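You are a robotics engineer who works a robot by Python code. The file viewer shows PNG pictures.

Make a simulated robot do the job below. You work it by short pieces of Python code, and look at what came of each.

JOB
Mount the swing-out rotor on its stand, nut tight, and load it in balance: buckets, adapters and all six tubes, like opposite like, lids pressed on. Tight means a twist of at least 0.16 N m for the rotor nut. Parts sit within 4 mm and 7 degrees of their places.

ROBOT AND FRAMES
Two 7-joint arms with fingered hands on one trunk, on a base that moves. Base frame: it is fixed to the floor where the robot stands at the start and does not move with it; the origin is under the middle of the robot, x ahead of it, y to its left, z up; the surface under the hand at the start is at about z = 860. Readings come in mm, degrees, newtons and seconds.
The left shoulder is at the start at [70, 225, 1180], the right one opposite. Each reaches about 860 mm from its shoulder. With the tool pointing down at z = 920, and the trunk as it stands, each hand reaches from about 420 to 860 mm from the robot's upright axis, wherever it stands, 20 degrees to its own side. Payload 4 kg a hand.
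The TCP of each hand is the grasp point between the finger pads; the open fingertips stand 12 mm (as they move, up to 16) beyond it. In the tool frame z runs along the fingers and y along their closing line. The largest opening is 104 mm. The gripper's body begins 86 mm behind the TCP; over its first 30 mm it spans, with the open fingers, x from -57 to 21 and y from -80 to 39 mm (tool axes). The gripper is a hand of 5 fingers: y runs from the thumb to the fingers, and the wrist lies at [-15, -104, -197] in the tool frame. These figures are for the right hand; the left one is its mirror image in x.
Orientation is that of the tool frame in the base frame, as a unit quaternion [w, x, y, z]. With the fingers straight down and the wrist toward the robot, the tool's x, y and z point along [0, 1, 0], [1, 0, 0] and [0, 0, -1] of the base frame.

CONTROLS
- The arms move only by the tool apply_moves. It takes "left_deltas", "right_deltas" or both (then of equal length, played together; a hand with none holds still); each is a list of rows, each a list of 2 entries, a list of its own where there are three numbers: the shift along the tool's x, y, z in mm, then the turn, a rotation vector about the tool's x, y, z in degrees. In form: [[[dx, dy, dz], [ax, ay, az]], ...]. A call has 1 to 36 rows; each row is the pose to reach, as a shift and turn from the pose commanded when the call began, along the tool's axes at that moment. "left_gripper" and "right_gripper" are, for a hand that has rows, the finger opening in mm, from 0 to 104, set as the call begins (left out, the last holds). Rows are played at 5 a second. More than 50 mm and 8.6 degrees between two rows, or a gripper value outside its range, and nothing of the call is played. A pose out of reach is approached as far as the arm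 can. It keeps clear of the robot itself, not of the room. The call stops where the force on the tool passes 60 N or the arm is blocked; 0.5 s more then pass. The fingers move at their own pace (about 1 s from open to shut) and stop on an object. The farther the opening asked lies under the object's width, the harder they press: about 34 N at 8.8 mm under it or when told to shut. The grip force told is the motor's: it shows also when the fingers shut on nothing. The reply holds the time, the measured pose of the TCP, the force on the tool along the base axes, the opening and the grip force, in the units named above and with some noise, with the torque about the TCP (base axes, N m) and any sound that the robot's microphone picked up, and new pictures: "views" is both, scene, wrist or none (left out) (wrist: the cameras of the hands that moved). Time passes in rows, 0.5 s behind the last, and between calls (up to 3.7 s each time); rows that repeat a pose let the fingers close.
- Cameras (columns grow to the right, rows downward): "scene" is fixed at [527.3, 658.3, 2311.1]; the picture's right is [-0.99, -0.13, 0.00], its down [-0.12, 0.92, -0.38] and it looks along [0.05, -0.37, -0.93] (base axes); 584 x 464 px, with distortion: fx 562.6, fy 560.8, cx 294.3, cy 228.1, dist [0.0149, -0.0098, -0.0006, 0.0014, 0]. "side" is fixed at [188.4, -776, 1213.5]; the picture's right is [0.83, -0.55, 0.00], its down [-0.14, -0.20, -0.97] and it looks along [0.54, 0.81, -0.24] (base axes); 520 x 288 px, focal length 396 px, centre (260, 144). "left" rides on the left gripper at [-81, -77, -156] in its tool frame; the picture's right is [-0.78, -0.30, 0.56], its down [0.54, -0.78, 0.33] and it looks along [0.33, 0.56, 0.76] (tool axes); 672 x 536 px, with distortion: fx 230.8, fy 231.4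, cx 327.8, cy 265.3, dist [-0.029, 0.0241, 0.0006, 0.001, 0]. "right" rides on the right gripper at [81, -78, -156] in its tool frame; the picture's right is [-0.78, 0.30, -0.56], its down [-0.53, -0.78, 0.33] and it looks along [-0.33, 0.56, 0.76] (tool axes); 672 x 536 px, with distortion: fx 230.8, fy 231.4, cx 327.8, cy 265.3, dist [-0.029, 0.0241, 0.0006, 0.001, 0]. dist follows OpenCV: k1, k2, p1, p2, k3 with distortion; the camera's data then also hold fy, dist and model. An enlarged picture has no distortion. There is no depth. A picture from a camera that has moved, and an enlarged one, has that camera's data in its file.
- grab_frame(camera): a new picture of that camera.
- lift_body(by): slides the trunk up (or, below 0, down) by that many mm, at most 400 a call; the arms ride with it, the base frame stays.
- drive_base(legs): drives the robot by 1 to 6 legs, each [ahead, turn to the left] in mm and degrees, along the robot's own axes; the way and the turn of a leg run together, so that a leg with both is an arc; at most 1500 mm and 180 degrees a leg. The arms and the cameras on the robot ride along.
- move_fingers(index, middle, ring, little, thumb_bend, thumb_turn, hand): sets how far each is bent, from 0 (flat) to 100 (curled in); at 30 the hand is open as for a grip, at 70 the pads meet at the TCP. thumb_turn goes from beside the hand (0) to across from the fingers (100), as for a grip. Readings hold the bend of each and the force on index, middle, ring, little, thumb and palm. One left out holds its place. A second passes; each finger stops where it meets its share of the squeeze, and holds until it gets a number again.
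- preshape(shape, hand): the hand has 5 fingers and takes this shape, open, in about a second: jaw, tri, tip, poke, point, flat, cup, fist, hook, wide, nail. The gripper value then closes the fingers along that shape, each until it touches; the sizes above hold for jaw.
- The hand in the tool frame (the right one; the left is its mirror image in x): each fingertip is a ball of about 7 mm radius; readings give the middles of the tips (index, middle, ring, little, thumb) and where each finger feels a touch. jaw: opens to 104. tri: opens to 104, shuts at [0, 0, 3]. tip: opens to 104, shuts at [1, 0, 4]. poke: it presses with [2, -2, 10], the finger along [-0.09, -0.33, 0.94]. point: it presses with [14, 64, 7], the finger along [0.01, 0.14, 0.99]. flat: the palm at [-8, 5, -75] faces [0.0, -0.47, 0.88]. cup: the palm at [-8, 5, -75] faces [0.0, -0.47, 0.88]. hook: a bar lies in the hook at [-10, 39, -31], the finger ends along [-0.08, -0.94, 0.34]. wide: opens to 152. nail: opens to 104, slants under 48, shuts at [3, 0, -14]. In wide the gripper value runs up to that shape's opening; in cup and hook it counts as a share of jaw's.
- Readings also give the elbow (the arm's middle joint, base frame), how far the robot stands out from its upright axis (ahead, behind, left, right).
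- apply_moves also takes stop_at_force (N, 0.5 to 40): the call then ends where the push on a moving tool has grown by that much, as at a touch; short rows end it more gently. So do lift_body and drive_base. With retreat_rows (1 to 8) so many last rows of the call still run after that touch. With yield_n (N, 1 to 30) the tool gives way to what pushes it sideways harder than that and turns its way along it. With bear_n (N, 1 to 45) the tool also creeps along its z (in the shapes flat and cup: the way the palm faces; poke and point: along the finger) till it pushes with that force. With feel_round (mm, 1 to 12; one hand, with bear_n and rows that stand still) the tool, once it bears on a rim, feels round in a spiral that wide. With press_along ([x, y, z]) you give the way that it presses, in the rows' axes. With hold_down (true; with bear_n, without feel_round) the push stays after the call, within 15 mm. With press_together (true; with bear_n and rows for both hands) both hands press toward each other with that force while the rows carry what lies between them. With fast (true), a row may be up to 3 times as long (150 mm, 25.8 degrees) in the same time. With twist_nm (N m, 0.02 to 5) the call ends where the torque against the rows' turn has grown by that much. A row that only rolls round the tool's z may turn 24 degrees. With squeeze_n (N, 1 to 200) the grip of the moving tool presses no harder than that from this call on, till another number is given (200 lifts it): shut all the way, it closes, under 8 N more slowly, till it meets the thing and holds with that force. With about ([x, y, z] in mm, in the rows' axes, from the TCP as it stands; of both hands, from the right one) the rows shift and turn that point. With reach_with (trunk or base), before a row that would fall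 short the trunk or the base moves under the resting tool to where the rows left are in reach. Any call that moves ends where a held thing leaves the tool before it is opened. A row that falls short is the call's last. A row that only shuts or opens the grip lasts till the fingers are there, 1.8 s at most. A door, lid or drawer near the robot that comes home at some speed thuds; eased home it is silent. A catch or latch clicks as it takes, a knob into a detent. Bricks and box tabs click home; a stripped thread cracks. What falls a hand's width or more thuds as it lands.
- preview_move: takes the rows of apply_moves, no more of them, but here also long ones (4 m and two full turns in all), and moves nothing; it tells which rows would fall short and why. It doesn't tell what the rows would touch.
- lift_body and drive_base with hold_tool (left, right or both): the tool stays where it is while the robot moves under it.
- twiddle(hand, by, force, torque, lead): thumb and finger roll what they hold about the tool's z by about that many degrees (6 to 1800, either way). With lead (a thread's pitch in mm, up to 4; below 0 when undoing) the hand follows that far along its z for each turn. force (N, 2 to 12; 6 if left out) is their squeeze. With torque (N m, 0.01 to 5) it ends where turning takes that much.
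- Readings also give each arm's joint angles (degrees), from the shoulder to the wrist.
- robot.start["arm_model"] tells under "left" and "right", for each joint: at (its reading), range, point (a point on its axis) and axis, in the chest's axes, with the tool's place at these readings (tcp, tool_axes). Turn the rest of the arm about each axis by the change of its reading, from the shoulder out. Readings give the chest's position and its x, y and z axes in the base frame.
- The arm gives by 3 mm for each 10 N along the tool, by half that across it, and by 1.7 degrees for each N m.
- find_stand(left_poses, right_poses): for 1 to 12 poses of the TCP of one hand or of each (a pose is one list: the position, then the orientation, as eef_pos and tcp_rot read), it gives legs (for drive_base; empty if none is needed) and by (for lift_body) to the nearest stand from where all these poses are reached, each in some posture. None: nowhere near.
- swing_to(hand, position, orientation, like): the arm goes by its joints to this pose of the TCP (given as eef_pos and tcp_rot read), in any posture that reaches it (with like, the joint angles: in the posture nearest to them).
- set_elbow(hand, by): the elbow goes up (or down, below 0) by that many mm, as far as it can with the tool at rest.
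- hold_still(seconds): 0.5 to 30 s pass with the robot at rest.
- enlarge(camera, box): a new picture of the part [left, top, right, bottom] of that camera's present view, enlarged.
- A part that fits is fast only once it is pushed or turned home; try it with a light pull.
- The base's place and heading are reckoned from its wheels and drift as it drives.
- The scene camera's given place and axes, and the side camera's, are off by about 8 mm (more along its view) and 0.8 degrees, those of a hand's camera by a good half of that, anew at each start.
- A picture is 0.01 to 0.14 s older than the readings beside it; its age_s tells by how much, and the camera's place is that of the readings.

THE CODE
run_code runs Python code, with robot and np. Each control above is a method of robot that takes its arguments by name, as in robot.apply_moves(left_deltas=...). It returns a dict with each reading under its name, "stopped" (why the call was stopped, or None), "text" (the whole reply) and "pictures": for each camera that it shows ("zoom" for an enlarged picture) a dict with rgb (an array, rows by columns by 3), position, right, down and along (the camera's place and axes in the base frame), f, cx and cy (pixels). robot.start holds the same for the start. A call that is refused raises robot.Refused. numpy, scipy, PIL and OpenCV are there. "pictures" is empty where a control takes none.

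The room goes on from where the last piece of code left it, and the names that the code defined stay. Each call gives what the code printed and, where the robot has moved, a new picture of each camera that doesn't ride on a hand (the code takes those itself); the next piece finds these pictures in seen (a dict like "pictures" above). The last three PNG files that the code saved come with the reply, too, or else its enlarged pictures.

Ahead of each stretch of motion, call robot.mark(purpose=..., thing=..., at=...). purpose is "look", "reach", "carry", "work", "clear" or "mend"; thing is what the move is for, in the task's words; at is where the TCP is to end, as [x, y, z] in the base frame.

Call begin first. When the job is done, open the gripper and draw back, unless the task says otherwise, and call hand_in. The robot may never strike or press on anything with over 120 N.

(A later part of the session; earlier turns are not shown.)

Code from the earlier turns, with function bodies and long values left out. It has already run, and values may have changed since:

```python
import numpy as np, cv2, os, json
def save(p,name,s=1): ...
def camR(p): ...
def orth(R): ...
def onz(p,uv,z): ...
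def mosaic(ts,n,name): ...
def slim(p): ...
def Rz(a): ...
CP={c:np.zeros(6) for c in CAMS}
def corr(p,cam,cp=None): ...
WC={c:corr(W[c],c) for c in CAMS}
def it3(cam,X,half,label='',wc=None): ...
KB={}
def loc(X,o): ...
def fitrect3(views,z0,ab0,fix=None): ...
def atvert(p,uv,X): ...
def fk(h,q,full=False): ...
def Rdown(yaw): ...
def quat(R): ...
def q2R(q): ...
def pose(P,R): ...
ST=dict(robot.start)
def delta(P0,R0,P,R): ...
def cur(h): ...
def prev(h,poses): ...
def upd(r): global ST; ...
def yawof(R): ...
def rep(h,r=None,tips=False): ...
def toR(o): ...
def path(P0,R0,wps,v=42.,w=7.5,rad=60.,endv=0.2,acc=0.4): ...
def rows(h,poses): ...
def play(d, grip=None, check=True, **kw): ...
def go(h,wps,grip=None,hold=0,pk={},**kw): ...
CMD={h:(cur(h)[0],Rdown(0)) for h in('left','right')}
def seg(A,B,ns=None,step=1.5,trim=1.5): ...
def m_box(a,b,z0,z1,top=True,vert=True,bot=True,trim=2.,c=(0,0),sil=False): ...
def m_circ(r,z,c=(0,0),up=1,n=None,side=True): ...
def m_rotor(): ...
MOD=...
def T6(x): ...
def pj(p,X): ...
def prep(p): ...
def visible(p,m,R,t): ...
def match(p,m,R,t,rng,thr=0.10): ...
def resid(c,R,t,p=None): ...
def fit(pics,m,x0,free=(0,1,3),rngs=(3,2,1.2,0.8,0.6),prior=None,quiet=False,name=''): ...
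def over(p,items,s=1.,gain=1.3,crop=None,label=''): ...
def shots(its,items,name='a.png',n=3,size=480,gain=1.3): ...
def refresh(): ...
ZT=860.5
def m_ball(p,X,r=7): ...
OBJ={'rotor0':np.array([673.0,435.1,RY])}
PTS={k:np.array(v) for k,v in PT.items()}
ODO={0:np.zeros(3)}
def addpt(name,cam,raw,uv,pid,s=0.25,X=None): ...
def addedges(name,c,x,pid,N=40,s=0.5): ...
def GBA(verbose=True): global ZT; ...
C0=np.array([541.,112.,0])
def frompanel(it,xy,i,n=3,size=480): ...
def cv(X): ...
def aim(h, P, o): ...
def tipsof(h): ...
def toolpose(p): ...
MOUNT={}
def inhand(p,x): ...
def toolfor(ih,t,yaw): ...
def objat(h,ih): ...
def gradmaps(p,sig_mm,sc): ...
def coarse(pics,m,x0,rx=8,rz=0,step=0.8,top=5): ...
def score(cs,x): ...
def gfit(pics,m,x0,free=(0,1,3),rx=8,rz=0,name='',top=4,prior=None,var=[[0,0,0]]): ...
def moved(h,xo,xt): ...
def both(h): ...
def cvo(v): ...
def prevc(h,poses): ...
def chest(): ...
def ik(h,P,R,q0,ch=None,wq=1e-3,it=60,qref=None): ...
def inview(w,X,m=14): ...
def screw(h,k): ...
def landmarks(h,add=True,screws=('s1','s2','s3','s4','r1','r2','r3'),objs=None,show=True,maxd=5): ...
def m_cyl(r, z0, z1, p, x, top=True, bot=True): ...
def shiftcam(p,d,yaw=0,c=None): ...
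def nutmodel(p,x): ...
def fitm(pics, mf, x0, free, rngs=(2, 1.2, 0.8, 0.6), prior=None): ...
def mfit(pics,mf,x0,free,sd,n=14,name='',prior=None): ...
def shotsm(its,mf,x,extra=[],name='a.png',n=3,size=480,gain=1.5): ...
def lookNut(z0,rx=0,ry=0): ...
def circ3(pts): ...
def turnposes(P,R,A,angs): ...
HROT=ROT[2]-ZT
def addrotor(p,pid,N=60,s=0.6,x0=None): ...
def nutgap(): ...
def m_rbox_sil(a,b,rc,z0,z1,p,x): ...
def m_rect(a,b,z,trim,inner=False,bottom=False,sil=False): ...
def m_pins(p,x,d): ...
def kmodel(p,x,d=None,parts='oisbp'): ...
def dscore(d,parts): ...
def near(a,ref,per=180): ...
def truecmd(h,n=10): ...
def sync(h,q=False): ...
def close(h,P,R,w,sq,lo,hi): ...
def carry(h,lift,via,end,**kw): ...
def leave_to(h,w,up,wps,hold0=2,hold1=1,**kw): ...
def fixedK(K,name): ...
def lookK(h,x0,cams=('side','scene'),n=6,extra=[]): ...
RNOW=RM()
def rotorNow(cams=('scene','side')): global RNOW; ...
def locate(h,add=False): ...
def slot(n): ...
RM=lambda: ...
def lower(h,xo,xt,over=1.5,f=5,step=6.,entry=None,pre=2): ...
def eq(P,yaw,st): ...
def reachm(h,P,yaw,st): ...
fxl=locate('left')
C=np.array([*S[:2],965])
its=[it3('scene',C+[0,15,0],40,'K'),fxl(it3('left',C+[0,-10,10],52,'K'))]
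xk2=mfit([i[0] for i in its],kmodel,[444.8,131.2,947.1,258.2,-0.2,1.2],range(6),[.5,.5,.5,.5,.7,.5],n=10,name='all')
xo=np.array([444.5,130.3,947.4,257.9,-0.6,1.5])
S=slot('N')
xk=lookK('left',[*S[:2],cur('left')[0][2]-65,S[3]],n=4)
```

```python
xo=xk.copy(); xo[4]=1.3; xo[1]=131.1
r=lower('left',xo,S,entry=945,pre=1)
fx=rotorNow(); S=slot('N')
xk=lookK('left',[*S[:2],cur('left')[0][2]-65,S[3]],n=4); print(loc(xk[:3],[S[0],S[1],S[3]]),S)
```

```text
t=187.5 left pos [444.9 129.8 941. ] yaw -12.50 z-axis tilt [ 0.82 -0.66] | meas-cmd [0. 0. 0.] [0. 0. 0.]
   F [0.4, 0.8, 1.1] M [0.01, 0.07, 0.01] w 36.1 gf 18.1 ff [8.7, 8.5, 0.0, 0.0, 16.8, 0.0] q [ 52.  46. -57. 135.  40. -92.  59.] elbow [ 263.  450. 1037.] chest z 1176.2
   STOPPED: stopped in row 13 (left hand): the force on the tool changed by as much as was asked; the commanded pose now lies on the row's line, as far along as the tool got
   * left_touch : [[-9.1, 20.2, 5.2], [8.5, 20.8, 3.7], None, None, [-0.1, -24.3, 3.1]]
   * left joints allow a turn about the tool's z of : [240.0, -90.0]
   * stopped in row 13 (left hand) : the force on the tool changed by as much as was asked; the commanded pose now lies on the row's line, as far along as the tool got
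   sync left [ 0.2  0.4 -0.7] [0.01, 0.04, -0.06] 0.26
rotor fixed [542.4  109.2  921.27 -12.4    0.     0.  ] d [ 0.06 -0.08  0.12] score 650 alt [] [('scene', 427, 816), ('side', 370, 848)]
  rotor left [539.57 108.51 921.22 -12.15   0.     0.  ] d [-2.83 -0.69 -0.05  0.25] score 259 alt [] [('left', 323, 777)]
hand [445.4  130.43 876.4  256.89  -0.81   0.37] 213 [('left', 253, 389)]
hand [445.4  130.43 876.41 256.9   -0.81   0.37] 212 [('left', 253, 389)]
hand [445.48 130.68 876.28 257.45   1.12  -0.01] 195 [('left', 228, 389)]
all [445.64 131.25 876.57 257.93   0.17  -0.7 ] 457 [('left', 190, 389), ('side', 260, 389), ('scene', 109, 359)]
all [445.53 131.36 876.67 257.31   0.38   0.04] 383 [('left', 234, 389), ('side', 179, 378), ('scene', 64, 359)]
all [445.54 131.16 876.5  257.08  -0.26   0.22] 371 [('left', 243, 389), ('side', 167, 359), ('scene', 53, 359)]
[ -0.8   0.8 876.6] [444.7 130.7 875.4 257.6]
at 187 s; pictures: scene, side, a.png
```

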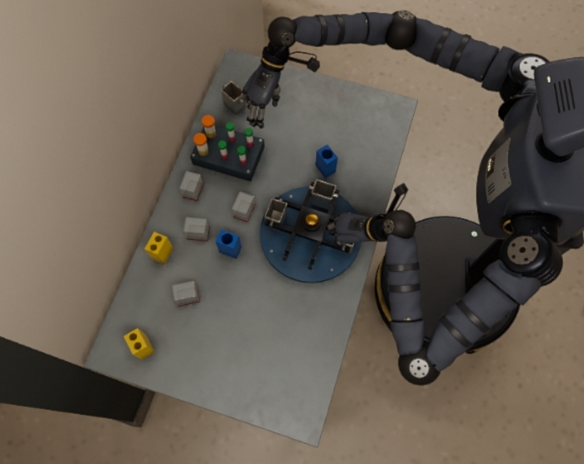

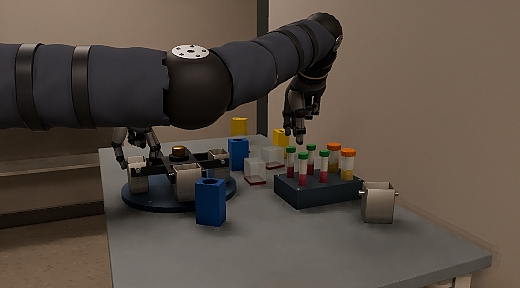

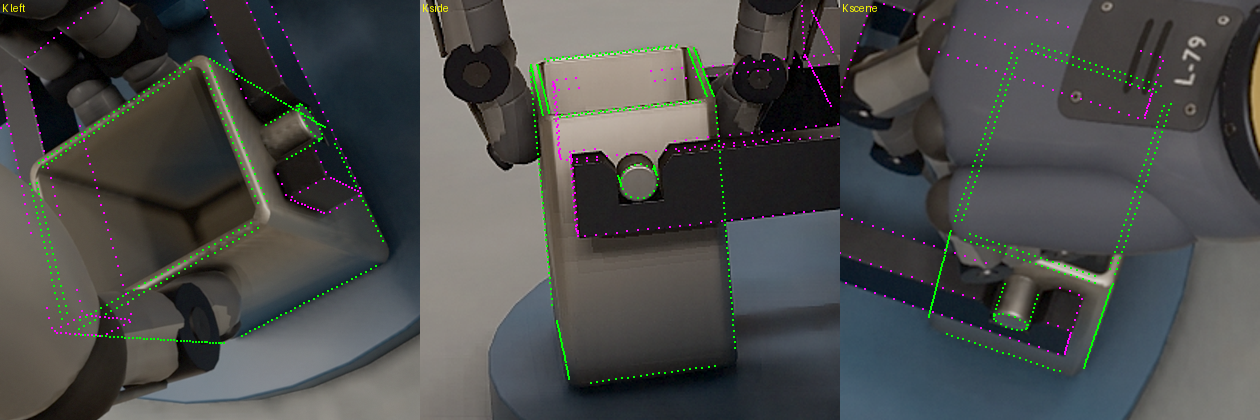

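```python
robot.mark(purpose='clear',thing='bucket',at=[412,330,1040])
leave_to('left',60,1030,[([412,330,1040],-12)],hold1=0,endv=0.3)
refresh(); save((255*(WC['left']['rgb']/255.)**(1/1.6)).astype(np.uint8),'a.png',1.5)
```

```text
t=190.9 left pos [ 411.2  330.3 1039.4] yaw -12.09 z-axis tilt [-0.12 -0.39] | meas-cmd [-0.8  0.3 -0.6] [-0.39  0.12 -0.09]
   F [-0.8, 0.1, 0.7] M [-0.03, 0.03, 0.04] w 59.6 gf 0.0 ff [0.0, 0.0, 0.1, 0.0, 0.0, 0.1] q [ 43.  96. -32. 134.  82. -62.  33.] elbow [  67.  553. 1207.] chest z 1176.2
   * left joints allow a turn about the tool's z of : [210.0, -50.0]
at 191 s; pictures: scene, side, a.png
```

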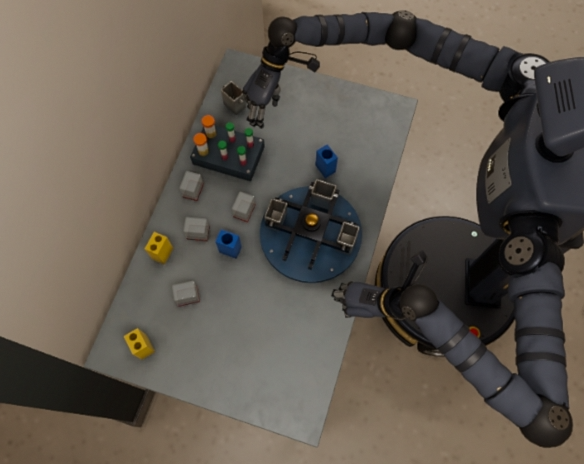

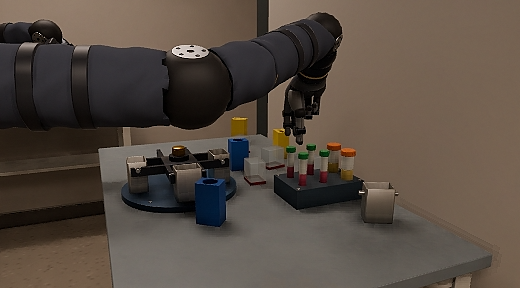

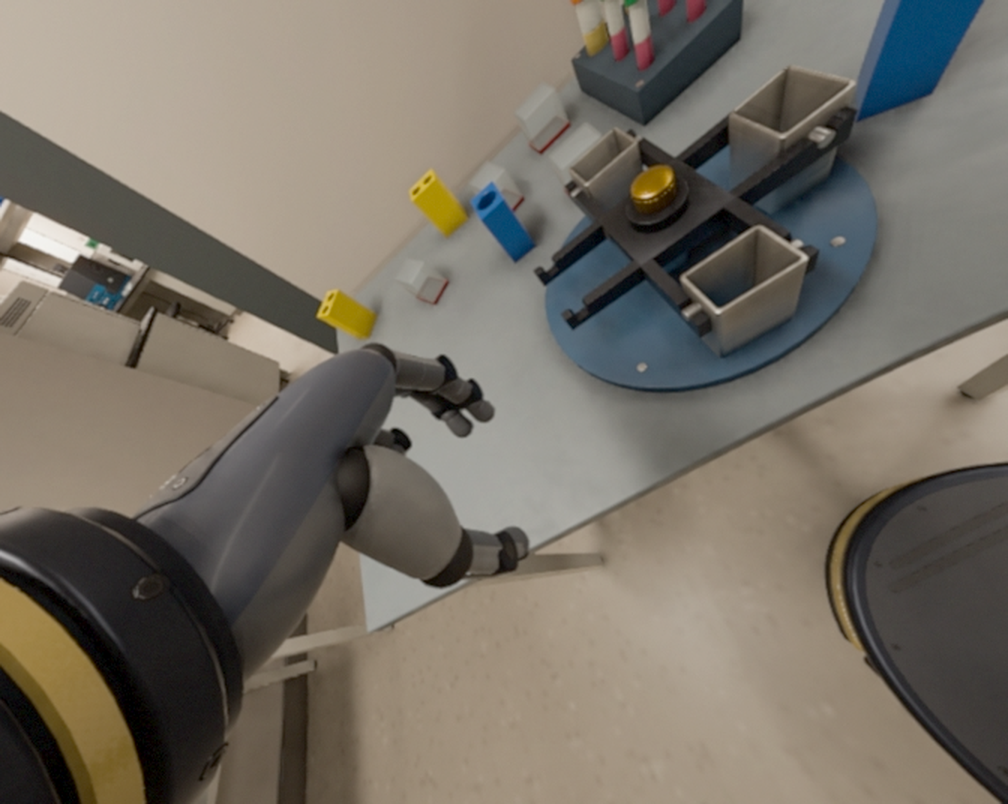

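```python
print('legs',onz(WC['left'],(602/1.5,560/1.5),0),onz(WC['left'],(967/1.5,392/1.5),0),'chest front',onz(WC['scene'],(478,190),1150),onz(WC['scene'],(478,190),1000))
landmarks('left',show=False); landmarks('right',show=False); GBA(verbose=False); print(PTS['spin'],ZT,CP)
robot.mark(purpose='reach',thing='bucket',at=[816,-275,927])
r=upd(robot.drive_base(legs=[[168,-10.5]])); print(r['stopped'],ST['robot x, y, heading'],ST['chest position'],ST['chest axes'])
STAND=1
for h in('left','right'): sync(h); rep(h)
```

```text
legs [496.1 589.2   0. ] [ 328.5 -330.4    0. ] chest front [ 174.4   63.9 1150. ] [ 129.4  -12.5 1000. ]
s1 14 [13.7 -5.5] False; s2 40 [-2.3  1.8] True; s3 8 [-11.9   2. ] False; s4 39 [-2.5  1.5] True; r2 26 [-3.2  2.1] True; r3 22 [-6.2  4.5] False; 
B1 [752.27 183.2  859.31 166.39   0.     0.  ] d [-1.2   1.12 -1.58 -0.01] score 217 alt [] [('left', 235, 235)]
Y1 [931.37 217.95 859.67  74.18   0.     0.  ] d [-1.86  1.15 -1.22  0.29] score 281 alt [] [('left', 315, 321)]
Y2 [925.61 470.67 859.62 128.62   0.     0.  ] d [-2.58  0.8  -1.28 -0.48] score 256 alt [] [('left', 303, 321)]
s1 40 [ 0.5 -0.1] True; s2 40 [ 0.8 -0.3] True; s3 15 [-9.1  5.7] False; s4 24 [ 0.4 -2.4] True; r1 40 [ 0.6 -0.2] True; r2 40 [ 0.4 -0.1] True; r3 7 [2.1 5.9] False; 
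B1 [753.75 181.74 860.77 166.36   0.     0.  ] d [ 0.27 -0.35 -0.13 -0.05] score 280 alt [] [('right', 297, 321)]
B2 [524.19 -96.71 860.75 130.68   0.     0.  ] d [ 0.61 -0.09 -0.14 -0.29] score 206 alt [] [('right', 221, 235)]
Y1 [933.11 216.34 861.05  73.6    0.     0.  ] d [-0.12 -0.47  0.15 -0.29] score 238 alt [] [('right', 265, 321)]
Y2 [927.89 468.47 861.41 129.24   0.     0.  ] d [-0.29 -1.41  0.51  0.14] score 240 alt [] [('right', 292, 321)]
[542.5 109.3 964.7] 860.7089367403851 {'scene': array([ 3.9, -2.5,  2. , -0.9,  0.3,  0.3]), 'side': array([-0.9,  0.3,  3. ,  0.1,  0.3, -0.2]), 'left': array([ 5. , -4.7,  1. ,  0.2,  0.2,  0.3]), 'right': array([ 0.5, -0.5, -0.7, -0.3,  0. , -0. ])}
None [167.9, -14.0, -10.3] [168.4, -13.4, 1176.4] [[0.9836, -0.1801, 0.0008], [0.1801, 0.9836, -0.0003], [-0.0007, 0.0005, 1.0]]
   sync left [220.8 -93.5  -1.2] [0.08, 0.1, -10.39] 0.4
t=193.0 left pos [ 631.7  236.5 1039.3] yaw -22.43 z-axis tilt [-0.13  0.19] | meas-cmd [-1.12  0.04  0.49] [ 0.1   0.04 -0.04]
   F [0.2, -0.7, 0.5] M [0.0, -0.03, -0.01] w 59.6 gf 0.1 ff [0.0, 0.0, 0.0, 0.1, 0.1, 0.0] q [ 43.  96. -32. 134.  82. -63.  33.] elbow [ 337.  518. 1204.] chest z 1176.4
   sync right [ 128.9 -137.3   -1.5] [0.12, 0.04, -10.39] 0.4
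t=193.0 right pos [ 824.2 -288.5 1033. ] yaw 53.02 z-axis tilt [0. 0.] | meas-cmd [-0.71  0.25 -0.53] [-0.12 -0.03 -0.09]
   F [-0.9, 0.3, 0.2] M [-0.04, 0.0, 0.0] w 60.5 gf 0.0 ff [0.0, 0.1, 0.0, 0.1, 0.0, 0.0] q [ 86.  26. -68.  51.  99. -75. -41.] elbow [ 474. -429. 1167.] chest z 1176.4
at 193 s; pictures: scene, side, 666_zoom.png, 667_zoom.png, 668_zoom.png
```

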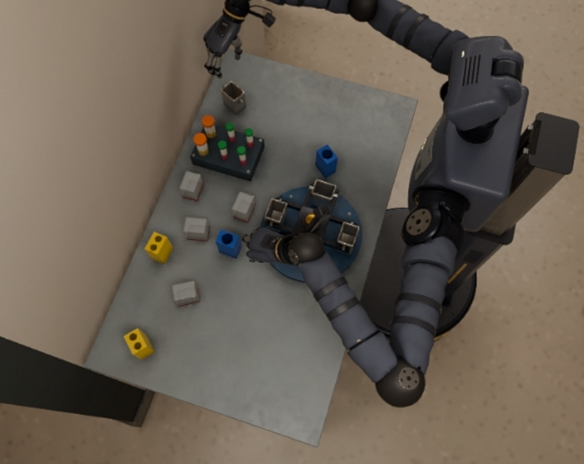

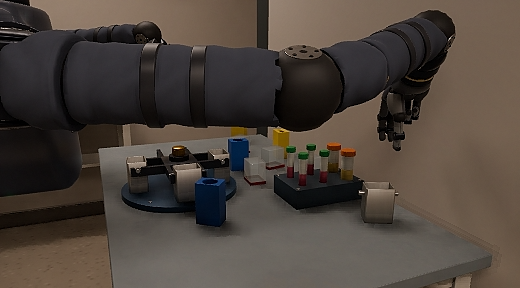

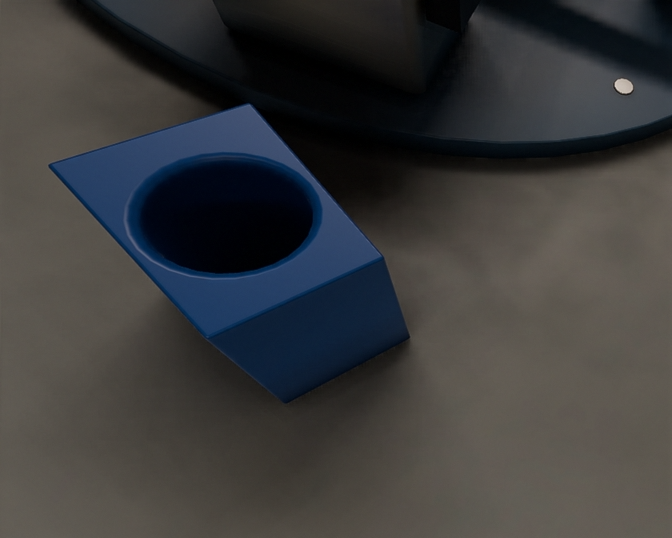

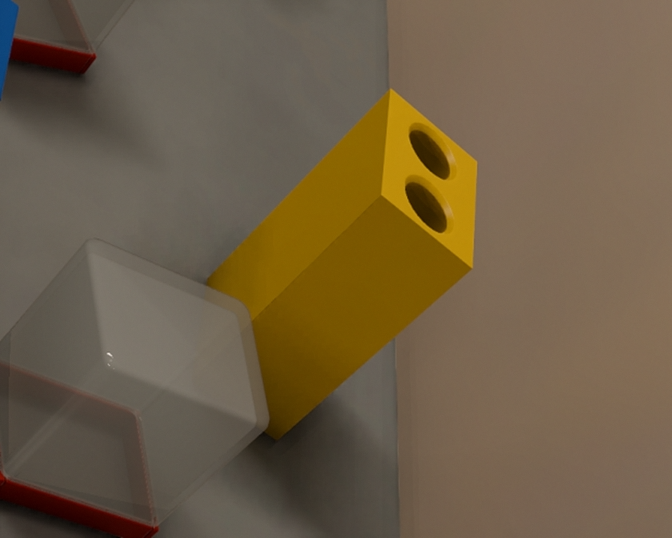

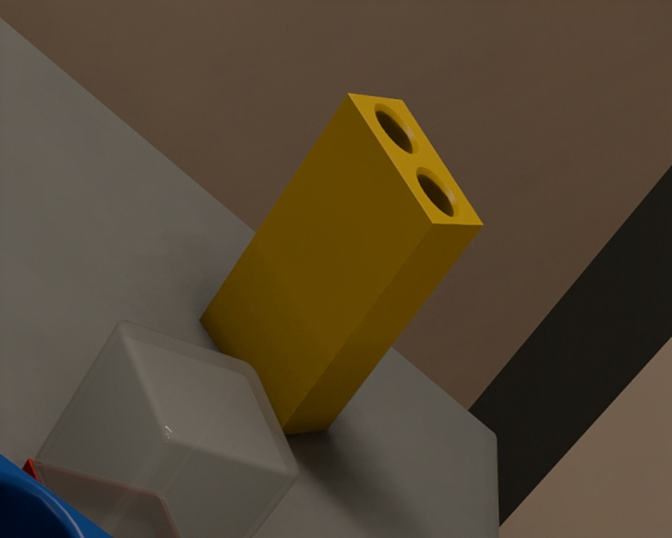

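```python
_screw=screw
def screw(h,k):
    s=_screw(h,k)
    return None if s is None or s[2]<33 else s
landmarks('left',show=False,maxd=9); landmarks('right',show=False,maxd=9); GBA()
save(WC['right'],'a.png'); save(WC['left'],'b.png')
```

```text
s1 37 [-1.3  1. ] True; s3 39 [-1.6  1.3] True; s4 40 [-1.8  1. ] True; r1 35 [-0.4  0.4] True; r2 39 [-0.8  0.9] True; r3 33 [0.1 0.9] True; 
B1 [752.06 183.45 860.94 166.48   0.     0.  ] d [-1.63  1.51  0.23  0.15] score 295 alt [] [('left', 320, 321)]
Y1 [931.51 218.52 861.57  74.06   0.     0.  ] d [-1.93  2.08  0.86  0.26] score 221 alt [] [('left', 252, 321)]
Y2 [924.03 464.32 860.55 129.01   0.     0.  ] d [-4.78 -5.19 -0.16 -0.  ] score 2 alt [2] [('left', 5, 245)]
s1 40 [-0.9  4.4] True; r1 40 [-0.1  3.7] True; r2 40 [-0.3  4.4] True; 
Y1 [931.47 217.94 863.48  73.92   0.     0.  ] d [-1.97  1.49  2.77  0.13] score 281 alt [] [('right', 303, 307)]
scene [ 4.14 -2.33  1.97 -0.94  0.31  0.3 ] [2.06 1.82 1.85 0.06 0.08 0.09]
side [-0.48  0.31  3.15  0.14  0.26 -0.16] [1.53 1.8  0.92 0.02 0.09 0.04]
left [ 4.96 -4.63  1.02  0.21  0.16  0.31] [1.18 0.86 1.51 0.07 0.05 0.08]
right [ 0.5  -0.43 -0.7  -0.34  0.02 -0.06] [1.09 0.74 1.41 0.06 0.05 0.08]
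spin [542.46 109.29 964.74] [0.45 0.42 1.83] ZT 860.73 rms 0.36
('right', 0, 0) [ 0.36  0.71 -1.57 -0.01  0.05  0.01]
('right', 1, 0) [ 0.24  0.28 -0.38 -0.04 -0.01 -0.  ]
('right', 11, 0) [-0.14  0.02  0.36  0.03  0.05 -0.01]
('right', 12, 1) [-0.38 -0.41 -0.83 -0.06  0.01  0.01]
('right', 2, 0) [-0.18  0.35  0.45  0.03  0.01  0.03]
('right', 3, 0) [ 0.77  0.23 -0.04 -0.   -0.01  0.  ]
('right', 4, 0) [-0.92 -0.54  1.64 -0.03 -0.03 -0.02]
('right', 5, 0) [-0.02 -0.16  0.4   0.   -0.01  0.01]
('right', 6, 0) [-0.18  1.08  0.25  0.02  0.01 -0.  ]
('right', 7, 0) [-0.39 -0.63 -0.37 -0.03  0.01  0.01]
('right', 8, 0) [ 0.05 -0.56 -0.09 -0.02 -0.01  0.04]
('right', 9, 0) [ 0.64  0.52  0.29  0.   -0.02 -0.08]
odo 1 [ 1.44 -1.81 -0.15]
at 193 s; pictures: a.png, b.png
```

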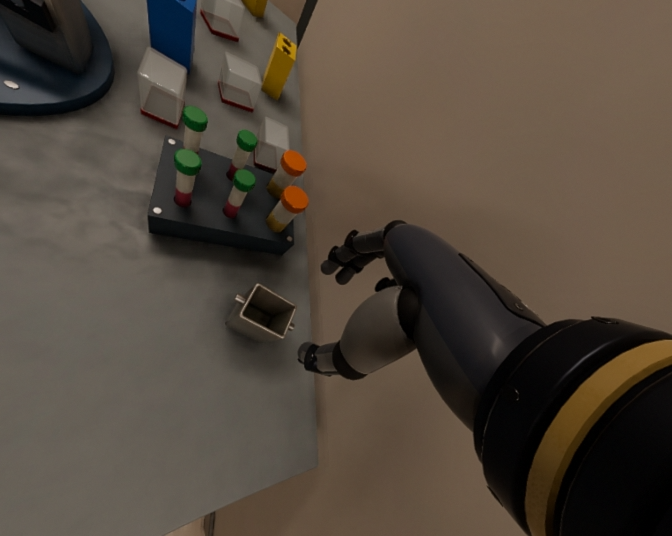

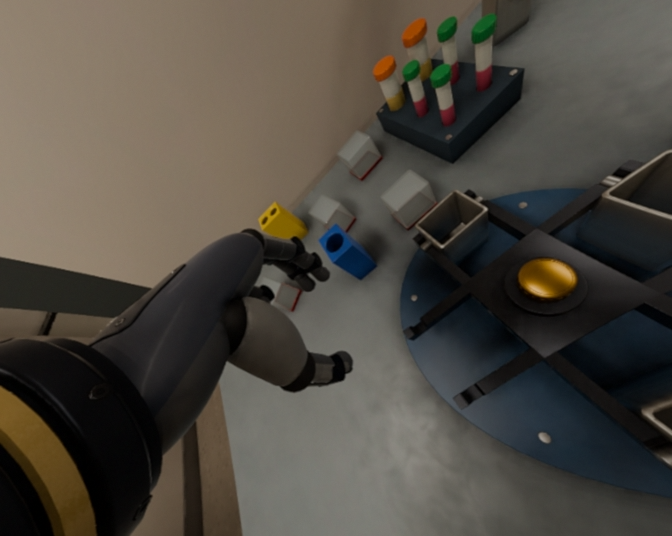

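```python
def odo(P,R=None):
    s=ODO[STAND]; Q=Rz(s[2]); P=Q@(np.array(P,float)-C0)+C0+[s[0],s[1],0]
    return P if R is None else (P,Q@R)
def cur(h): return odo(np.array(ST[h+'_eef_pos'],float),q2R(ST[h+'_tcp_rot']))
_truecmd=truecmd
def truecmd(h,n=10):
    P,R,e=_truecmd(h,n); return (*odo(P,R),e)
_corr=corr
def corr(p,cam,cp=None):
    q=_corr(p,cam,cp)
    if cam in('left','right'):
        s=ODO[STAND]; Q=Rz(s[2]); q['position']=odo(q['position'])
        for k in('right','down','along'): q[k]=Q@q[k]
        if cp is not None: q['raw']=slim(p)
    return q
def toolpose(p):
    raw=p['raw']; Rc=orth(camR(raw)); Rm,tm=MOUNT[p['cam']]; R=Rc.T@Rm; return odo(np.array(raw['position'])-R@tm,R)
for h in('left','right'): sync(h)
for uv in [(152,392),(263,55)]:
    X=onz(WC['scene'],uv,0); print('wall foot',X,'behind table edge by',(Rz(10.6)@(X-[1065,537,0]))[0])
x=fixedK(cvo(KB['K3']),'K3'); K3=x[[0,1,3]]; yk=near(K3[2]+90,53); G=np.array([*K3[:2],ZT+66.2])
robot.mark(purpose='reach',thing='bucket',at=[float(v) for v in G])
r=go('right',[(G+[0,0,50],yk),(G,yk)],hold=1,pk=dict(v=26,endv=0.1,acc=0.3,rad=20)); both('right')
refresh()
its=[it3(c,[*K3[:2],ZT+45],55,'K3') for c in('right',)]
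xk=mfit([its[0][0]],kmodel,x,(0,1,2,3),[1.5,1.5,1,1,0,0],n=6,name='K3 hand'); print('in hand',inhand(its[0][0],xk)[1])
shotsm(its,kmodel,xk,size=400,n=1)
```

```text
sync left [ 1.8 -2.1  0. ] [0.0, -0.0, -0.15] 0.4
   sync right [ 0.4 -2.6  0. ] [-0.0, 0.0, -0.15] 0.4
wall foot [1099.1  528.7    0. ] behind table edge by 35.09965819727778
wall foot [  899.2 -1135.3     0. ] behind table edge by 144.65598881664073
K3 [ 815.95 -274.56  860.73  -37.27    0.      0.  ] 427 [('side', 324, 389), ('scene', 234, 389)]
K3 [ 815.95 -274.56  860.73  -37.27    0.      0.  ] 427 [('side', 324, 389), ('scene', 234, 389)]
K3 [ 815.96 -274.56  860.73  -37.28    0.      0.  ] 427 [('side', 323, 389), ('scene', 234, 389)]
t=194.9 right pos [ 817.32 -274.55  928.6 ] yaw 52.87 z-axis tilt [0. 0.] | meas-cmd [1.36 0.01 1.67] [0.   0.   0.14]
   F [-0.1, 0.1, -0.2] M [-0.01, -0.03, 0.0] w 60.5 gf 0.1 ff [0.1, 0.0, 0.1, 0.1, 0.1, 0.0] q [ 76.  27. -70.  56.  96. -65. -42.] elbow [ 463. -432. 1111.] chest z 1175.9
   * right joints allow a turn about the tool's z of : [150.0, -30.0]
   cam-cmd [0.4 0.4 1. ] read-cmd [1.4 0.  1.7]
K3 hand [ 818.01 -274.12  860.37  -37.22    0.      0.  ] 174 [('right', 210, 389)]
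K3 hand [ 815.42 -275.21  864.08  -37.61    0.      0.  ] 172 [('right', 230, 389)]
K3 hand [ 815.79 -275.18  862.64  -37.29    0.      0.  ] 149 [('right', 193, 389)]
in hand [-1.3  1.  67.5]
at 195 s; pictures: scene, side, a.png
```

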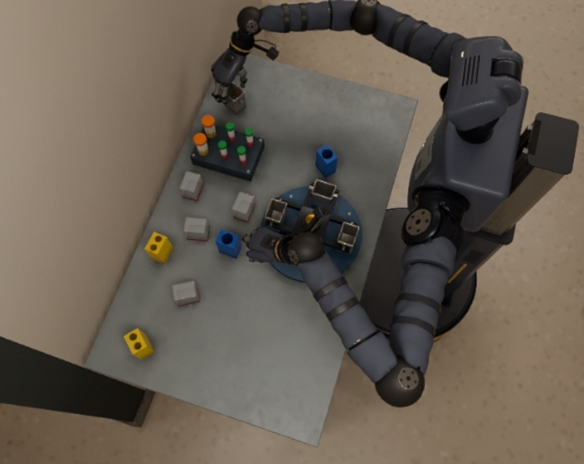

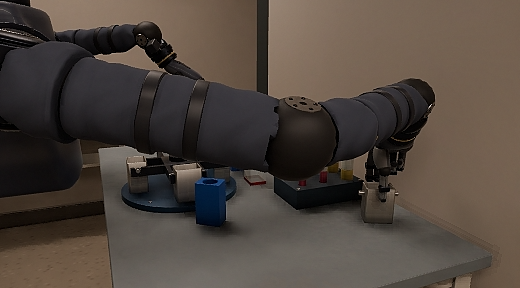

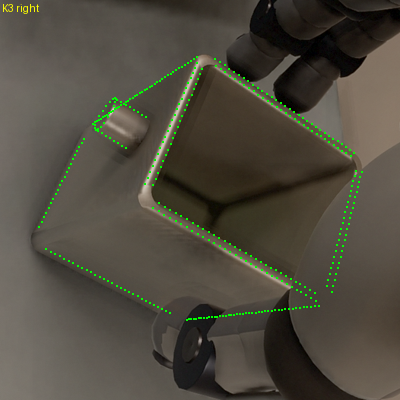

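```python
RNOW[:2]=OBJ['rotorM'][:2]; RNOW[2]=ZT+HROT
Pc,Rc=CMD['right']; close('right',Pc+[0,0,-0.5],Rc,20,18,35,46)
S=slot('L'); yt=near(S[3]+90,80); E=np.array([*S[:2],1012])-Rdown(yt)@[-0.3,-1.5,0]
robot.mark(purpose='carry',thing='bucket',at=[float(S[0]),float(S[1]),941.])
Pc,Rc=CMD['right']
pr=[(Pc+[0,0,1.5],Rc)]+path(Pc+[0,0,1.5],Rc,[([Pc[0],Pc[1],1068],Rc),([*E[:2],1062],yt),(E,yt)],v=42,rad=40,endv=0.1); pr+=[pr[-1]]*2
Y2=OBJ['Y2']; pl=path(*CMD['left'],[([*Y2[:2],1010],near(Y2[2]+90,39))],v=34)
print(len(pr),len(pl))
r=play({'right':pr,'left':pl}); rep('right',r); rep('left'); both('right')
fx=rotorNow(); S=slot('L')
xk=lookK('right',[*S[:2],946,S[3]],cams=('scene','side')); print(loc(xk[:3],[S[0],S[1],S[3]]),S)
```

```text
t=196.4 right pos [ 817.51 -277.15  926.7 ] yaw 52.87 z-axis tilt [0. 0.] | meas-cmd [ 1.56 -2.59  0.27] [0.   0.   0.14]
   F [0.1, -0.2, -1.4] M [0.02, 0.03, 0.0] w 36.8 gf 18.2 ff [8.8, 8.9, 0.0, 0.0, 17.5, 0.1] q [ 76.  27. -70.  56.  96. -65. -42.] elbow [ 463. -432. 1111.] chest z 1176.0
   tips [[8.4, 26.3, 4.0], [-8.3, 26.0, 4.8], [-24.7, -7.4, -62.2], [-36.0, -6.5, -68.0], [-0.1, -27.7, 2.8]]
   * right_touch : [[9.8, 22.2, 3.3], [-9.1, 20.5, 4.0], None, None, [-0.1, -23.7, 3.0]]
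   * right joints allow a turn about the tool's z of : [150.0, -30.0]
23 14
t=201.2 right pos [ 564.1   209.73 1011.9 ] yaw 77.56 z-axis tilt [-0.23  0.03] | meas-cmd [ 0.38  1.29 -0.1 ] [ 0.03  0.23 -0.04]
   F [0.3, 0.3, -1.2] M [-0.02, -0.03, -0.02] w 36.6 gf 18.1 ff [8.4, 8.8, 0.0, 0.0, 17.2, 0.0] q [ 96. -15. -90.  84.  89. -53.  13.] elbow [ 520. -202. 1211.] chest z 1176.3
   * left_mean force : [-0.5, -0.01, -0.36]
   * right_mean force : [0.1, 0.58, -1.4]
   * right_touch : [[9.0, 20.6, 3.8], [-9.4, 21.0, 4.1], None, None, [0.3, -22.6, 2.3]]
   * left joints allow a turn about the tool's z of : [50.0, -40.0]
   * right joints allow a turn about the tool's z of : [40.0, -30.0]
t=201.2 left pos [ 927.3   470.06 1009.9 ] yaw 38.82 z-axis tilt [0. 0.] | meas-cmd [-1.29  0.36 -0.1 ] [ 0.   -0.   -0.22]
   F [-0.1, -0.3, -1.1] M [0.04, -0.03, 0.03] w 59.6 gf 0.1 ff [0.0, 0.0, 0.0, 0.0, 0.0, 0.0] q [ 72.  49. -39.  48.  33. -78.  36.] elbow [ 536.  391. 1122.] chest z 1176.3
   cam-cmd [-0.2  1.7 -0.9] read-cmd [ 0.4  1.3 -0.1]
rotor fixed [542.39 109.33 921.11 -12.41   0.     0.  ] d [ 0.17  0.09 -0.01] score 618 alt [] [('scene', 312, 816), ('side', 465, 848)]
  rotor right [543.53 109.69 921.61 -12.3    0.     0.  ] d [1.14 0.36 0.5  0.1 ] score 273 alt [] [('right', 337, 572)]
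hand [563.02 207.25 944.76 167.16  -1.03   0.47] 219 [('right', 263, 389)]
hand [563.23 207.52 943.68 167.09  -0.69   0.5 ] 200 [('right', 240, 389)]
hand [562.74 207.24 945.56 167.09   0.03   0.17] 195 [('right', 225, 389)]
all [563.13 207.34 944.7  166.95  -0.39  -0.09] 551 [('right', 181, 389), ('scene', 175, 411), ('side', 288, 411)]
all [563.13 207.33 944.71 166.95  -0.4   -0.09] 551 [('right', 180, 389), ('scene', 176, 411), ('side', 286, 411)]
all [562.96 207.26 945.09 166.83  -0.7    0.1 ] 549 [('right', 238, 389), ('scene', 179, 411), ('side', 257, 411)]
[  0.8  -0.2 944.7] [563.9 207.  875.2 167.6]
at 201 s; pictures: scene, side, a.png
```

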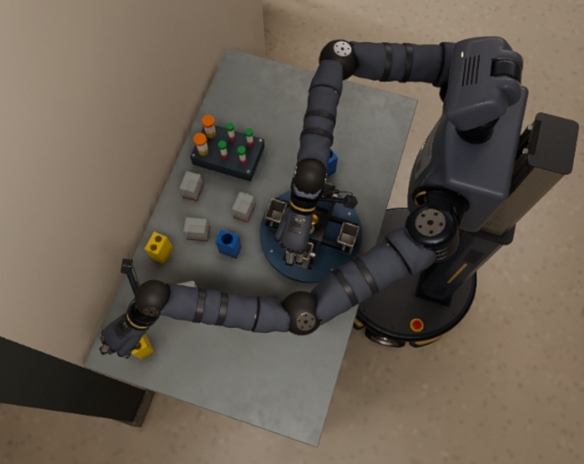

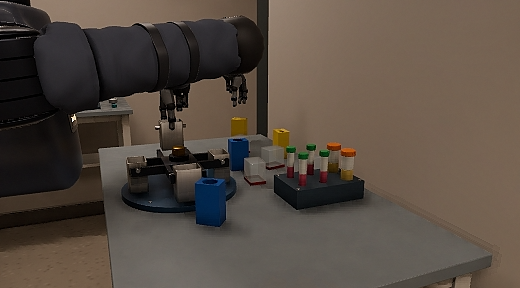

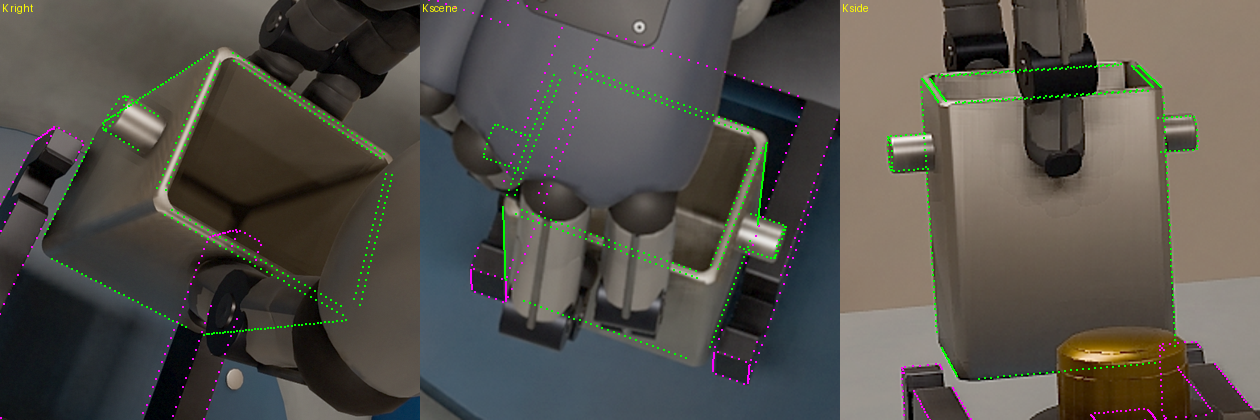

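```python
A=moved('right',xk,[S[0],S[1],943,S[3]])
r=play({'right':[A,A]}); rep('right',r)
xk=lookK('right',[*S[:2],943,S[3]],cams=('scene','side'),n=4); e=loc(xk[:3],[S[0],S[1],S[3]]); print(e,S)
if abs(e[0])<1.5 and abs(xk[3]-S[3])<1:
    r=lower('right',xk,S,entry=941.2,pre=1)
    fx=rotorNow(); S=slot('L')
    xk=lookK('right',[*S[:2],cur('right')[0][2]-66,S[3]],n=4); print(loc(xk[:3],[S[0],S[1],S[3]]),S)
```

```text
t=201.8 right pos [ 564.6   207.43 1010.6 ] yaw 78.03 z-axis tilt [-0.29  0.49] | meas-cmd [ 0.03 -0.21  0.3 ] [ 0.1   0.2  -0.21]
   F [0.0, -0.7, -1.6] M [0.03, -0.01, 0.01] w 36.6 gf 18.3 ff [8.3, 8.8, 0.0, 0.0, 17.2, 0.0] q [ 96. -14. -90.  84.  89. -52.  12.] elbow [ 524. -206. 1209.] chest z 1176.3
   * right_touch : [[8.8, 20.2, 3.9], [-8.7, 20.9, 4.1], None, None, [-0.2, -22.4, 2.7]]
   * right joints allow a turn about the tool's z of : [40.0, -30.0]
  rotor right [542.84 109.74 920.77 -12.31   0.     0.  ] d [ 0.45  0.41 -0.34  0.09] score 291 alt [] [('right', 349, 615)]
hand [564.6  205.74 944.77 167.66   0.61   0.21] 198 [('right', 231, 389)]
hand [565.78 206.29 941.09 167.08  -1.11  -0.61] 170 [('right', 201, 389)]
hand [560.92 206.67 943.85 168.3   -0.22   1.88] 157 [('right', 194, 389)]
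all [564.95 205.65 944.43 167.51  -0.39   0.04] 551 [('right', 239, 389), ('scene', 164, 411), ('side', 258, 411)]
all [565.01 205.82 943.99 167.42   0.09  -0.03] 541 [('right', 204, 389), ('scene', 158, 411), ('side', 285, 411)]
all [564.99 205.83 944.01 167.41   0.09   0.01] 540 [('right', 213, 389), ('scene', 157, 411), ('side', 283, 411)]
[ -1.3   1.1 944.4] [563.9 207.  875.2 167.6]
t=205.8 right pos [564.7  207.63 941.  ] yaw 78.03 z-axis tilt [-0.17  0.59] | meas-cmd [ 1.25 -0.9   1.41] [-0.19  0.12 -0.3 ]
   F [0.3, -0.2, 3.2] M [-0.02, 0.0, 0.01] w 35.9 gf 18.3 ff [9.0, 9.3, 0.0, 0.0, 17.8, 0.0] q [ 84. -14. -92.  83.  78. -52.  12.] elbow [ 522. -207. 1147.] chest z 1178.1
   * right_touch : [[8.1, 21.2, 4.1], [-8.3, 21.7, 3.5], None, None, [-0.2, -22.5, 2.7]]
   * right joints allow a turn about the tool's z of : [40.0, -30.0]
rotor fixed [542.4  109.44 921.11 -12.42   0.     0.  ] d [ 0.01  0.11 -0.01] score 596 alt [] [('scene', 297, 816), ('side', 442, 848)]
  rotor right [543.09 110.27 919.99 -12.14   0.     0.  ] d [ 0.69  0.83 -1.11  0.28] score 195 alt [] [('right', 235, 476)]
hand [562.46 206.39 876.47 167.38  -0.51   1.31] 192 [('right', 235, 389)]
hand [562.46 206.48 876.45 167.1    0.12   1.14] 171 [('right', 214, 389)]
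hand [562.93 206.9  874.84 167.56   1.25   1.03] 159 [('right', 196, 389)]
all [562.77 206.74 876.43 167.04  -0.22   0.65] 400 [('right', 169, 389), ('side', 180, 412), ('scene', 140, 411)]
all [562.77 206.65 876.4  166.53  -0.03   0.56] 390 [('right', 183, 389), ('side', 190, 412), ('scene', 139, 411)]
all [562.81 206.66 876.28 166.63   0.12   0.55] 387 [('right', 177, 389), ('side', 189, 412), ('scene', 151, 411)]
[  1.    0.6 876.4] [563.9 207.1 875.2 167.6]
at 206 s; pictures: scene, side, a.png
```

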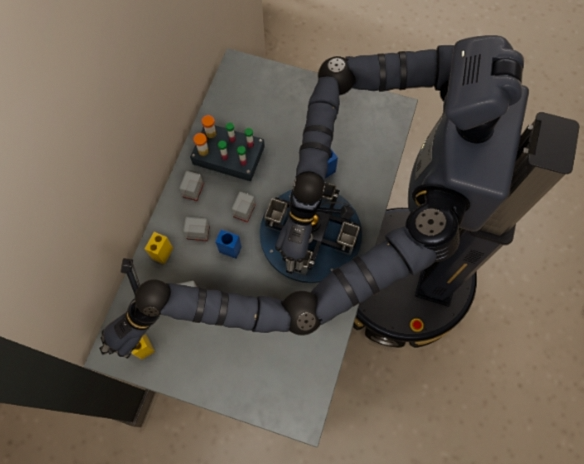

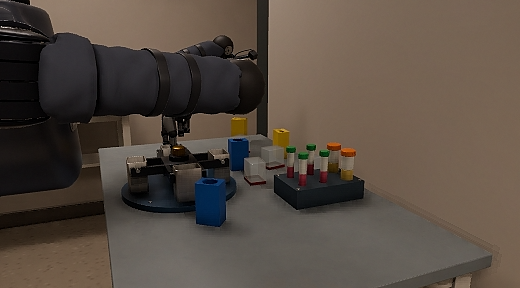

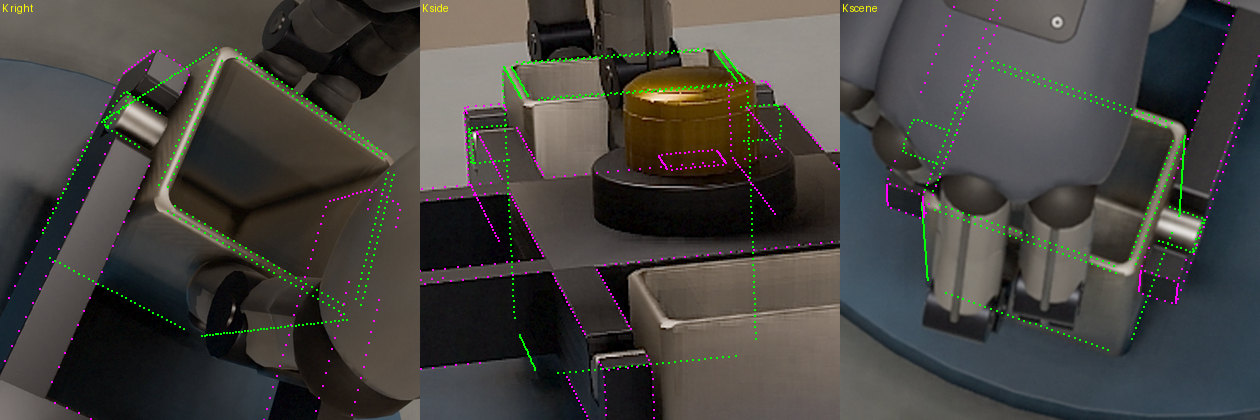

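```python
ZK=876.0; BK={}
def bucketNow(n,cams=('scene','side'),show=False):
    S=slot(n); x0=np.array([S[0],S[1],ZK,S[3],0,0]); its=[it3(c,[*S[:2],925],50,n) for c in cams]
    mf=lambda p,x: kmodel(p,x,parts='oip' if p['cam']=='scene' else 'oisp')
    g=np.random.default_rng(0); res=[]
    for k in range(6):
        xs_=x0+np.r_[g.normal(size=2)*0.7*(k>0),0,0,0,0]; x,cs=fitm([i[0] for i in its],mf,xs_,(0,1,3),rngs=(1.2,0.8,0.6),prior=[2,2,1,1,1,1]); res.append((score(cs,x),x,cs))
    s,x,cs=max(res,key=lambda t:t[0]); inl=[(c['p']['cam'],int((np.abs(resid(c,*T6(x)))<0.35).sum()),c['nvis']) for c in cs]
    with np.printoptions(precision=2): print('bucket',n,x[[0,1,3]],'vs slot',loc(x[:3],S[[0,1,3]])[:2],round(x[3]-S[3],2),inl)
    return x,inl,[over(p,[(mf(p,x),x)],300/(2*rad),1.4,(uv,rad),lb).resize((300,300)) for p,uv,rad,lb in its]
B2=OBJ['B2']; yk=near(B2[2],131); G=np.array([*B2[:2],ZT+87.4-3.5])
robot.mark(purpose='reach',thing='blue adapter',at=[float(v) for v in G])
Pc,Rc=CMD['right']
ps=[(Pc+[0,0,1],Rc)]*2+path(Pc+[0,0,1],Rc,[([Pc[0],Pc[1],1030],Rc),([*G[:2],1020],yk),(G,yk)],rad=40,endv=0.1); ps+=[ps[-1]]
r=play({'right':ps},{'right':66}); rep('right',r); both('right')
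fx=rotorNow(); ts=[]
for n in 'NFLR':
    x,inl,t=bucketNow(n); BK[n]=x; ts+=t
mosaic(ts,4,'a.png')
refresh(); it=it3('right',[*B2[:2],ZT+50],60,'B2')
xa,_=gfit([it[0]],MOD['B'],[*B2[:2],ZT,B2[2]],free=(0,1,2,3),rx=4,name='B2 hand'); print('in hand',inhand(it[0],xa)[1])
```

```text
t=209.3 right pos [524.09 -97.77 944.7 ] yaw 130.92 z-axis tilt [-0.19  0.17] | meas-cmd [ 0.56 -1.36  0.07] [0.17 0.19 0.02]
   F [0.1, -0.7, 0.0] M [-0.04, -0.03, -0.01] w 68.0 gf 0.0 ff [0.1, 0.0, 0.0, 0.0, 0.1, 0.0] q [ 76.  28. -79. 106. 113. -81. -66.] elbow [ 460. -439. 1106.] chest z 1175.9
   * right joints allow a turn about the tool's z of : [200.0, -130.0]
   cam-cmd [ 1.9 -0.2  0.7] read-cmd [ 0.6 -1.4  0.1]
rotor fixed [542.46 109.29 921.11 -12.18   0.     0.  ] d [ 0.06 -0.15  0.24] score 572 alt [] [('scene', 461, 816), ('side', 262, 848)]
bucket N [444.87 130.32 258.14] vs slot [0.03 0.18] 0.32 [('scene', 198, 250), ('side', 261, 338)]
bucket F [640.    87.88  78.25] vs slot [-0.36  0.14] 0.43 [('scene', 182, 250), ('side', 16, 338)]
bucket L [563.67 208.28 167.4 ] vs slot [ 0.14 -1.24] -0.42 [('scene', 190, 272), ('side', 25, 361)]
bucket R [521.8   11.75 348.11] vs slot [0.39 0.3 ] 0.28 [('scene', 171, 272), ('side', 205, 363)]
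B2 hand [526.27 -96.75 860.49 131.15   0.     0.  ] d [ 2.75 -0.34 -0.24  0.25] score 215 alt [135] [('right', 273, 321)]
in hand [-0.4 -0.6 84.8]
at 209 s; pictures: scene, side, a.png
```

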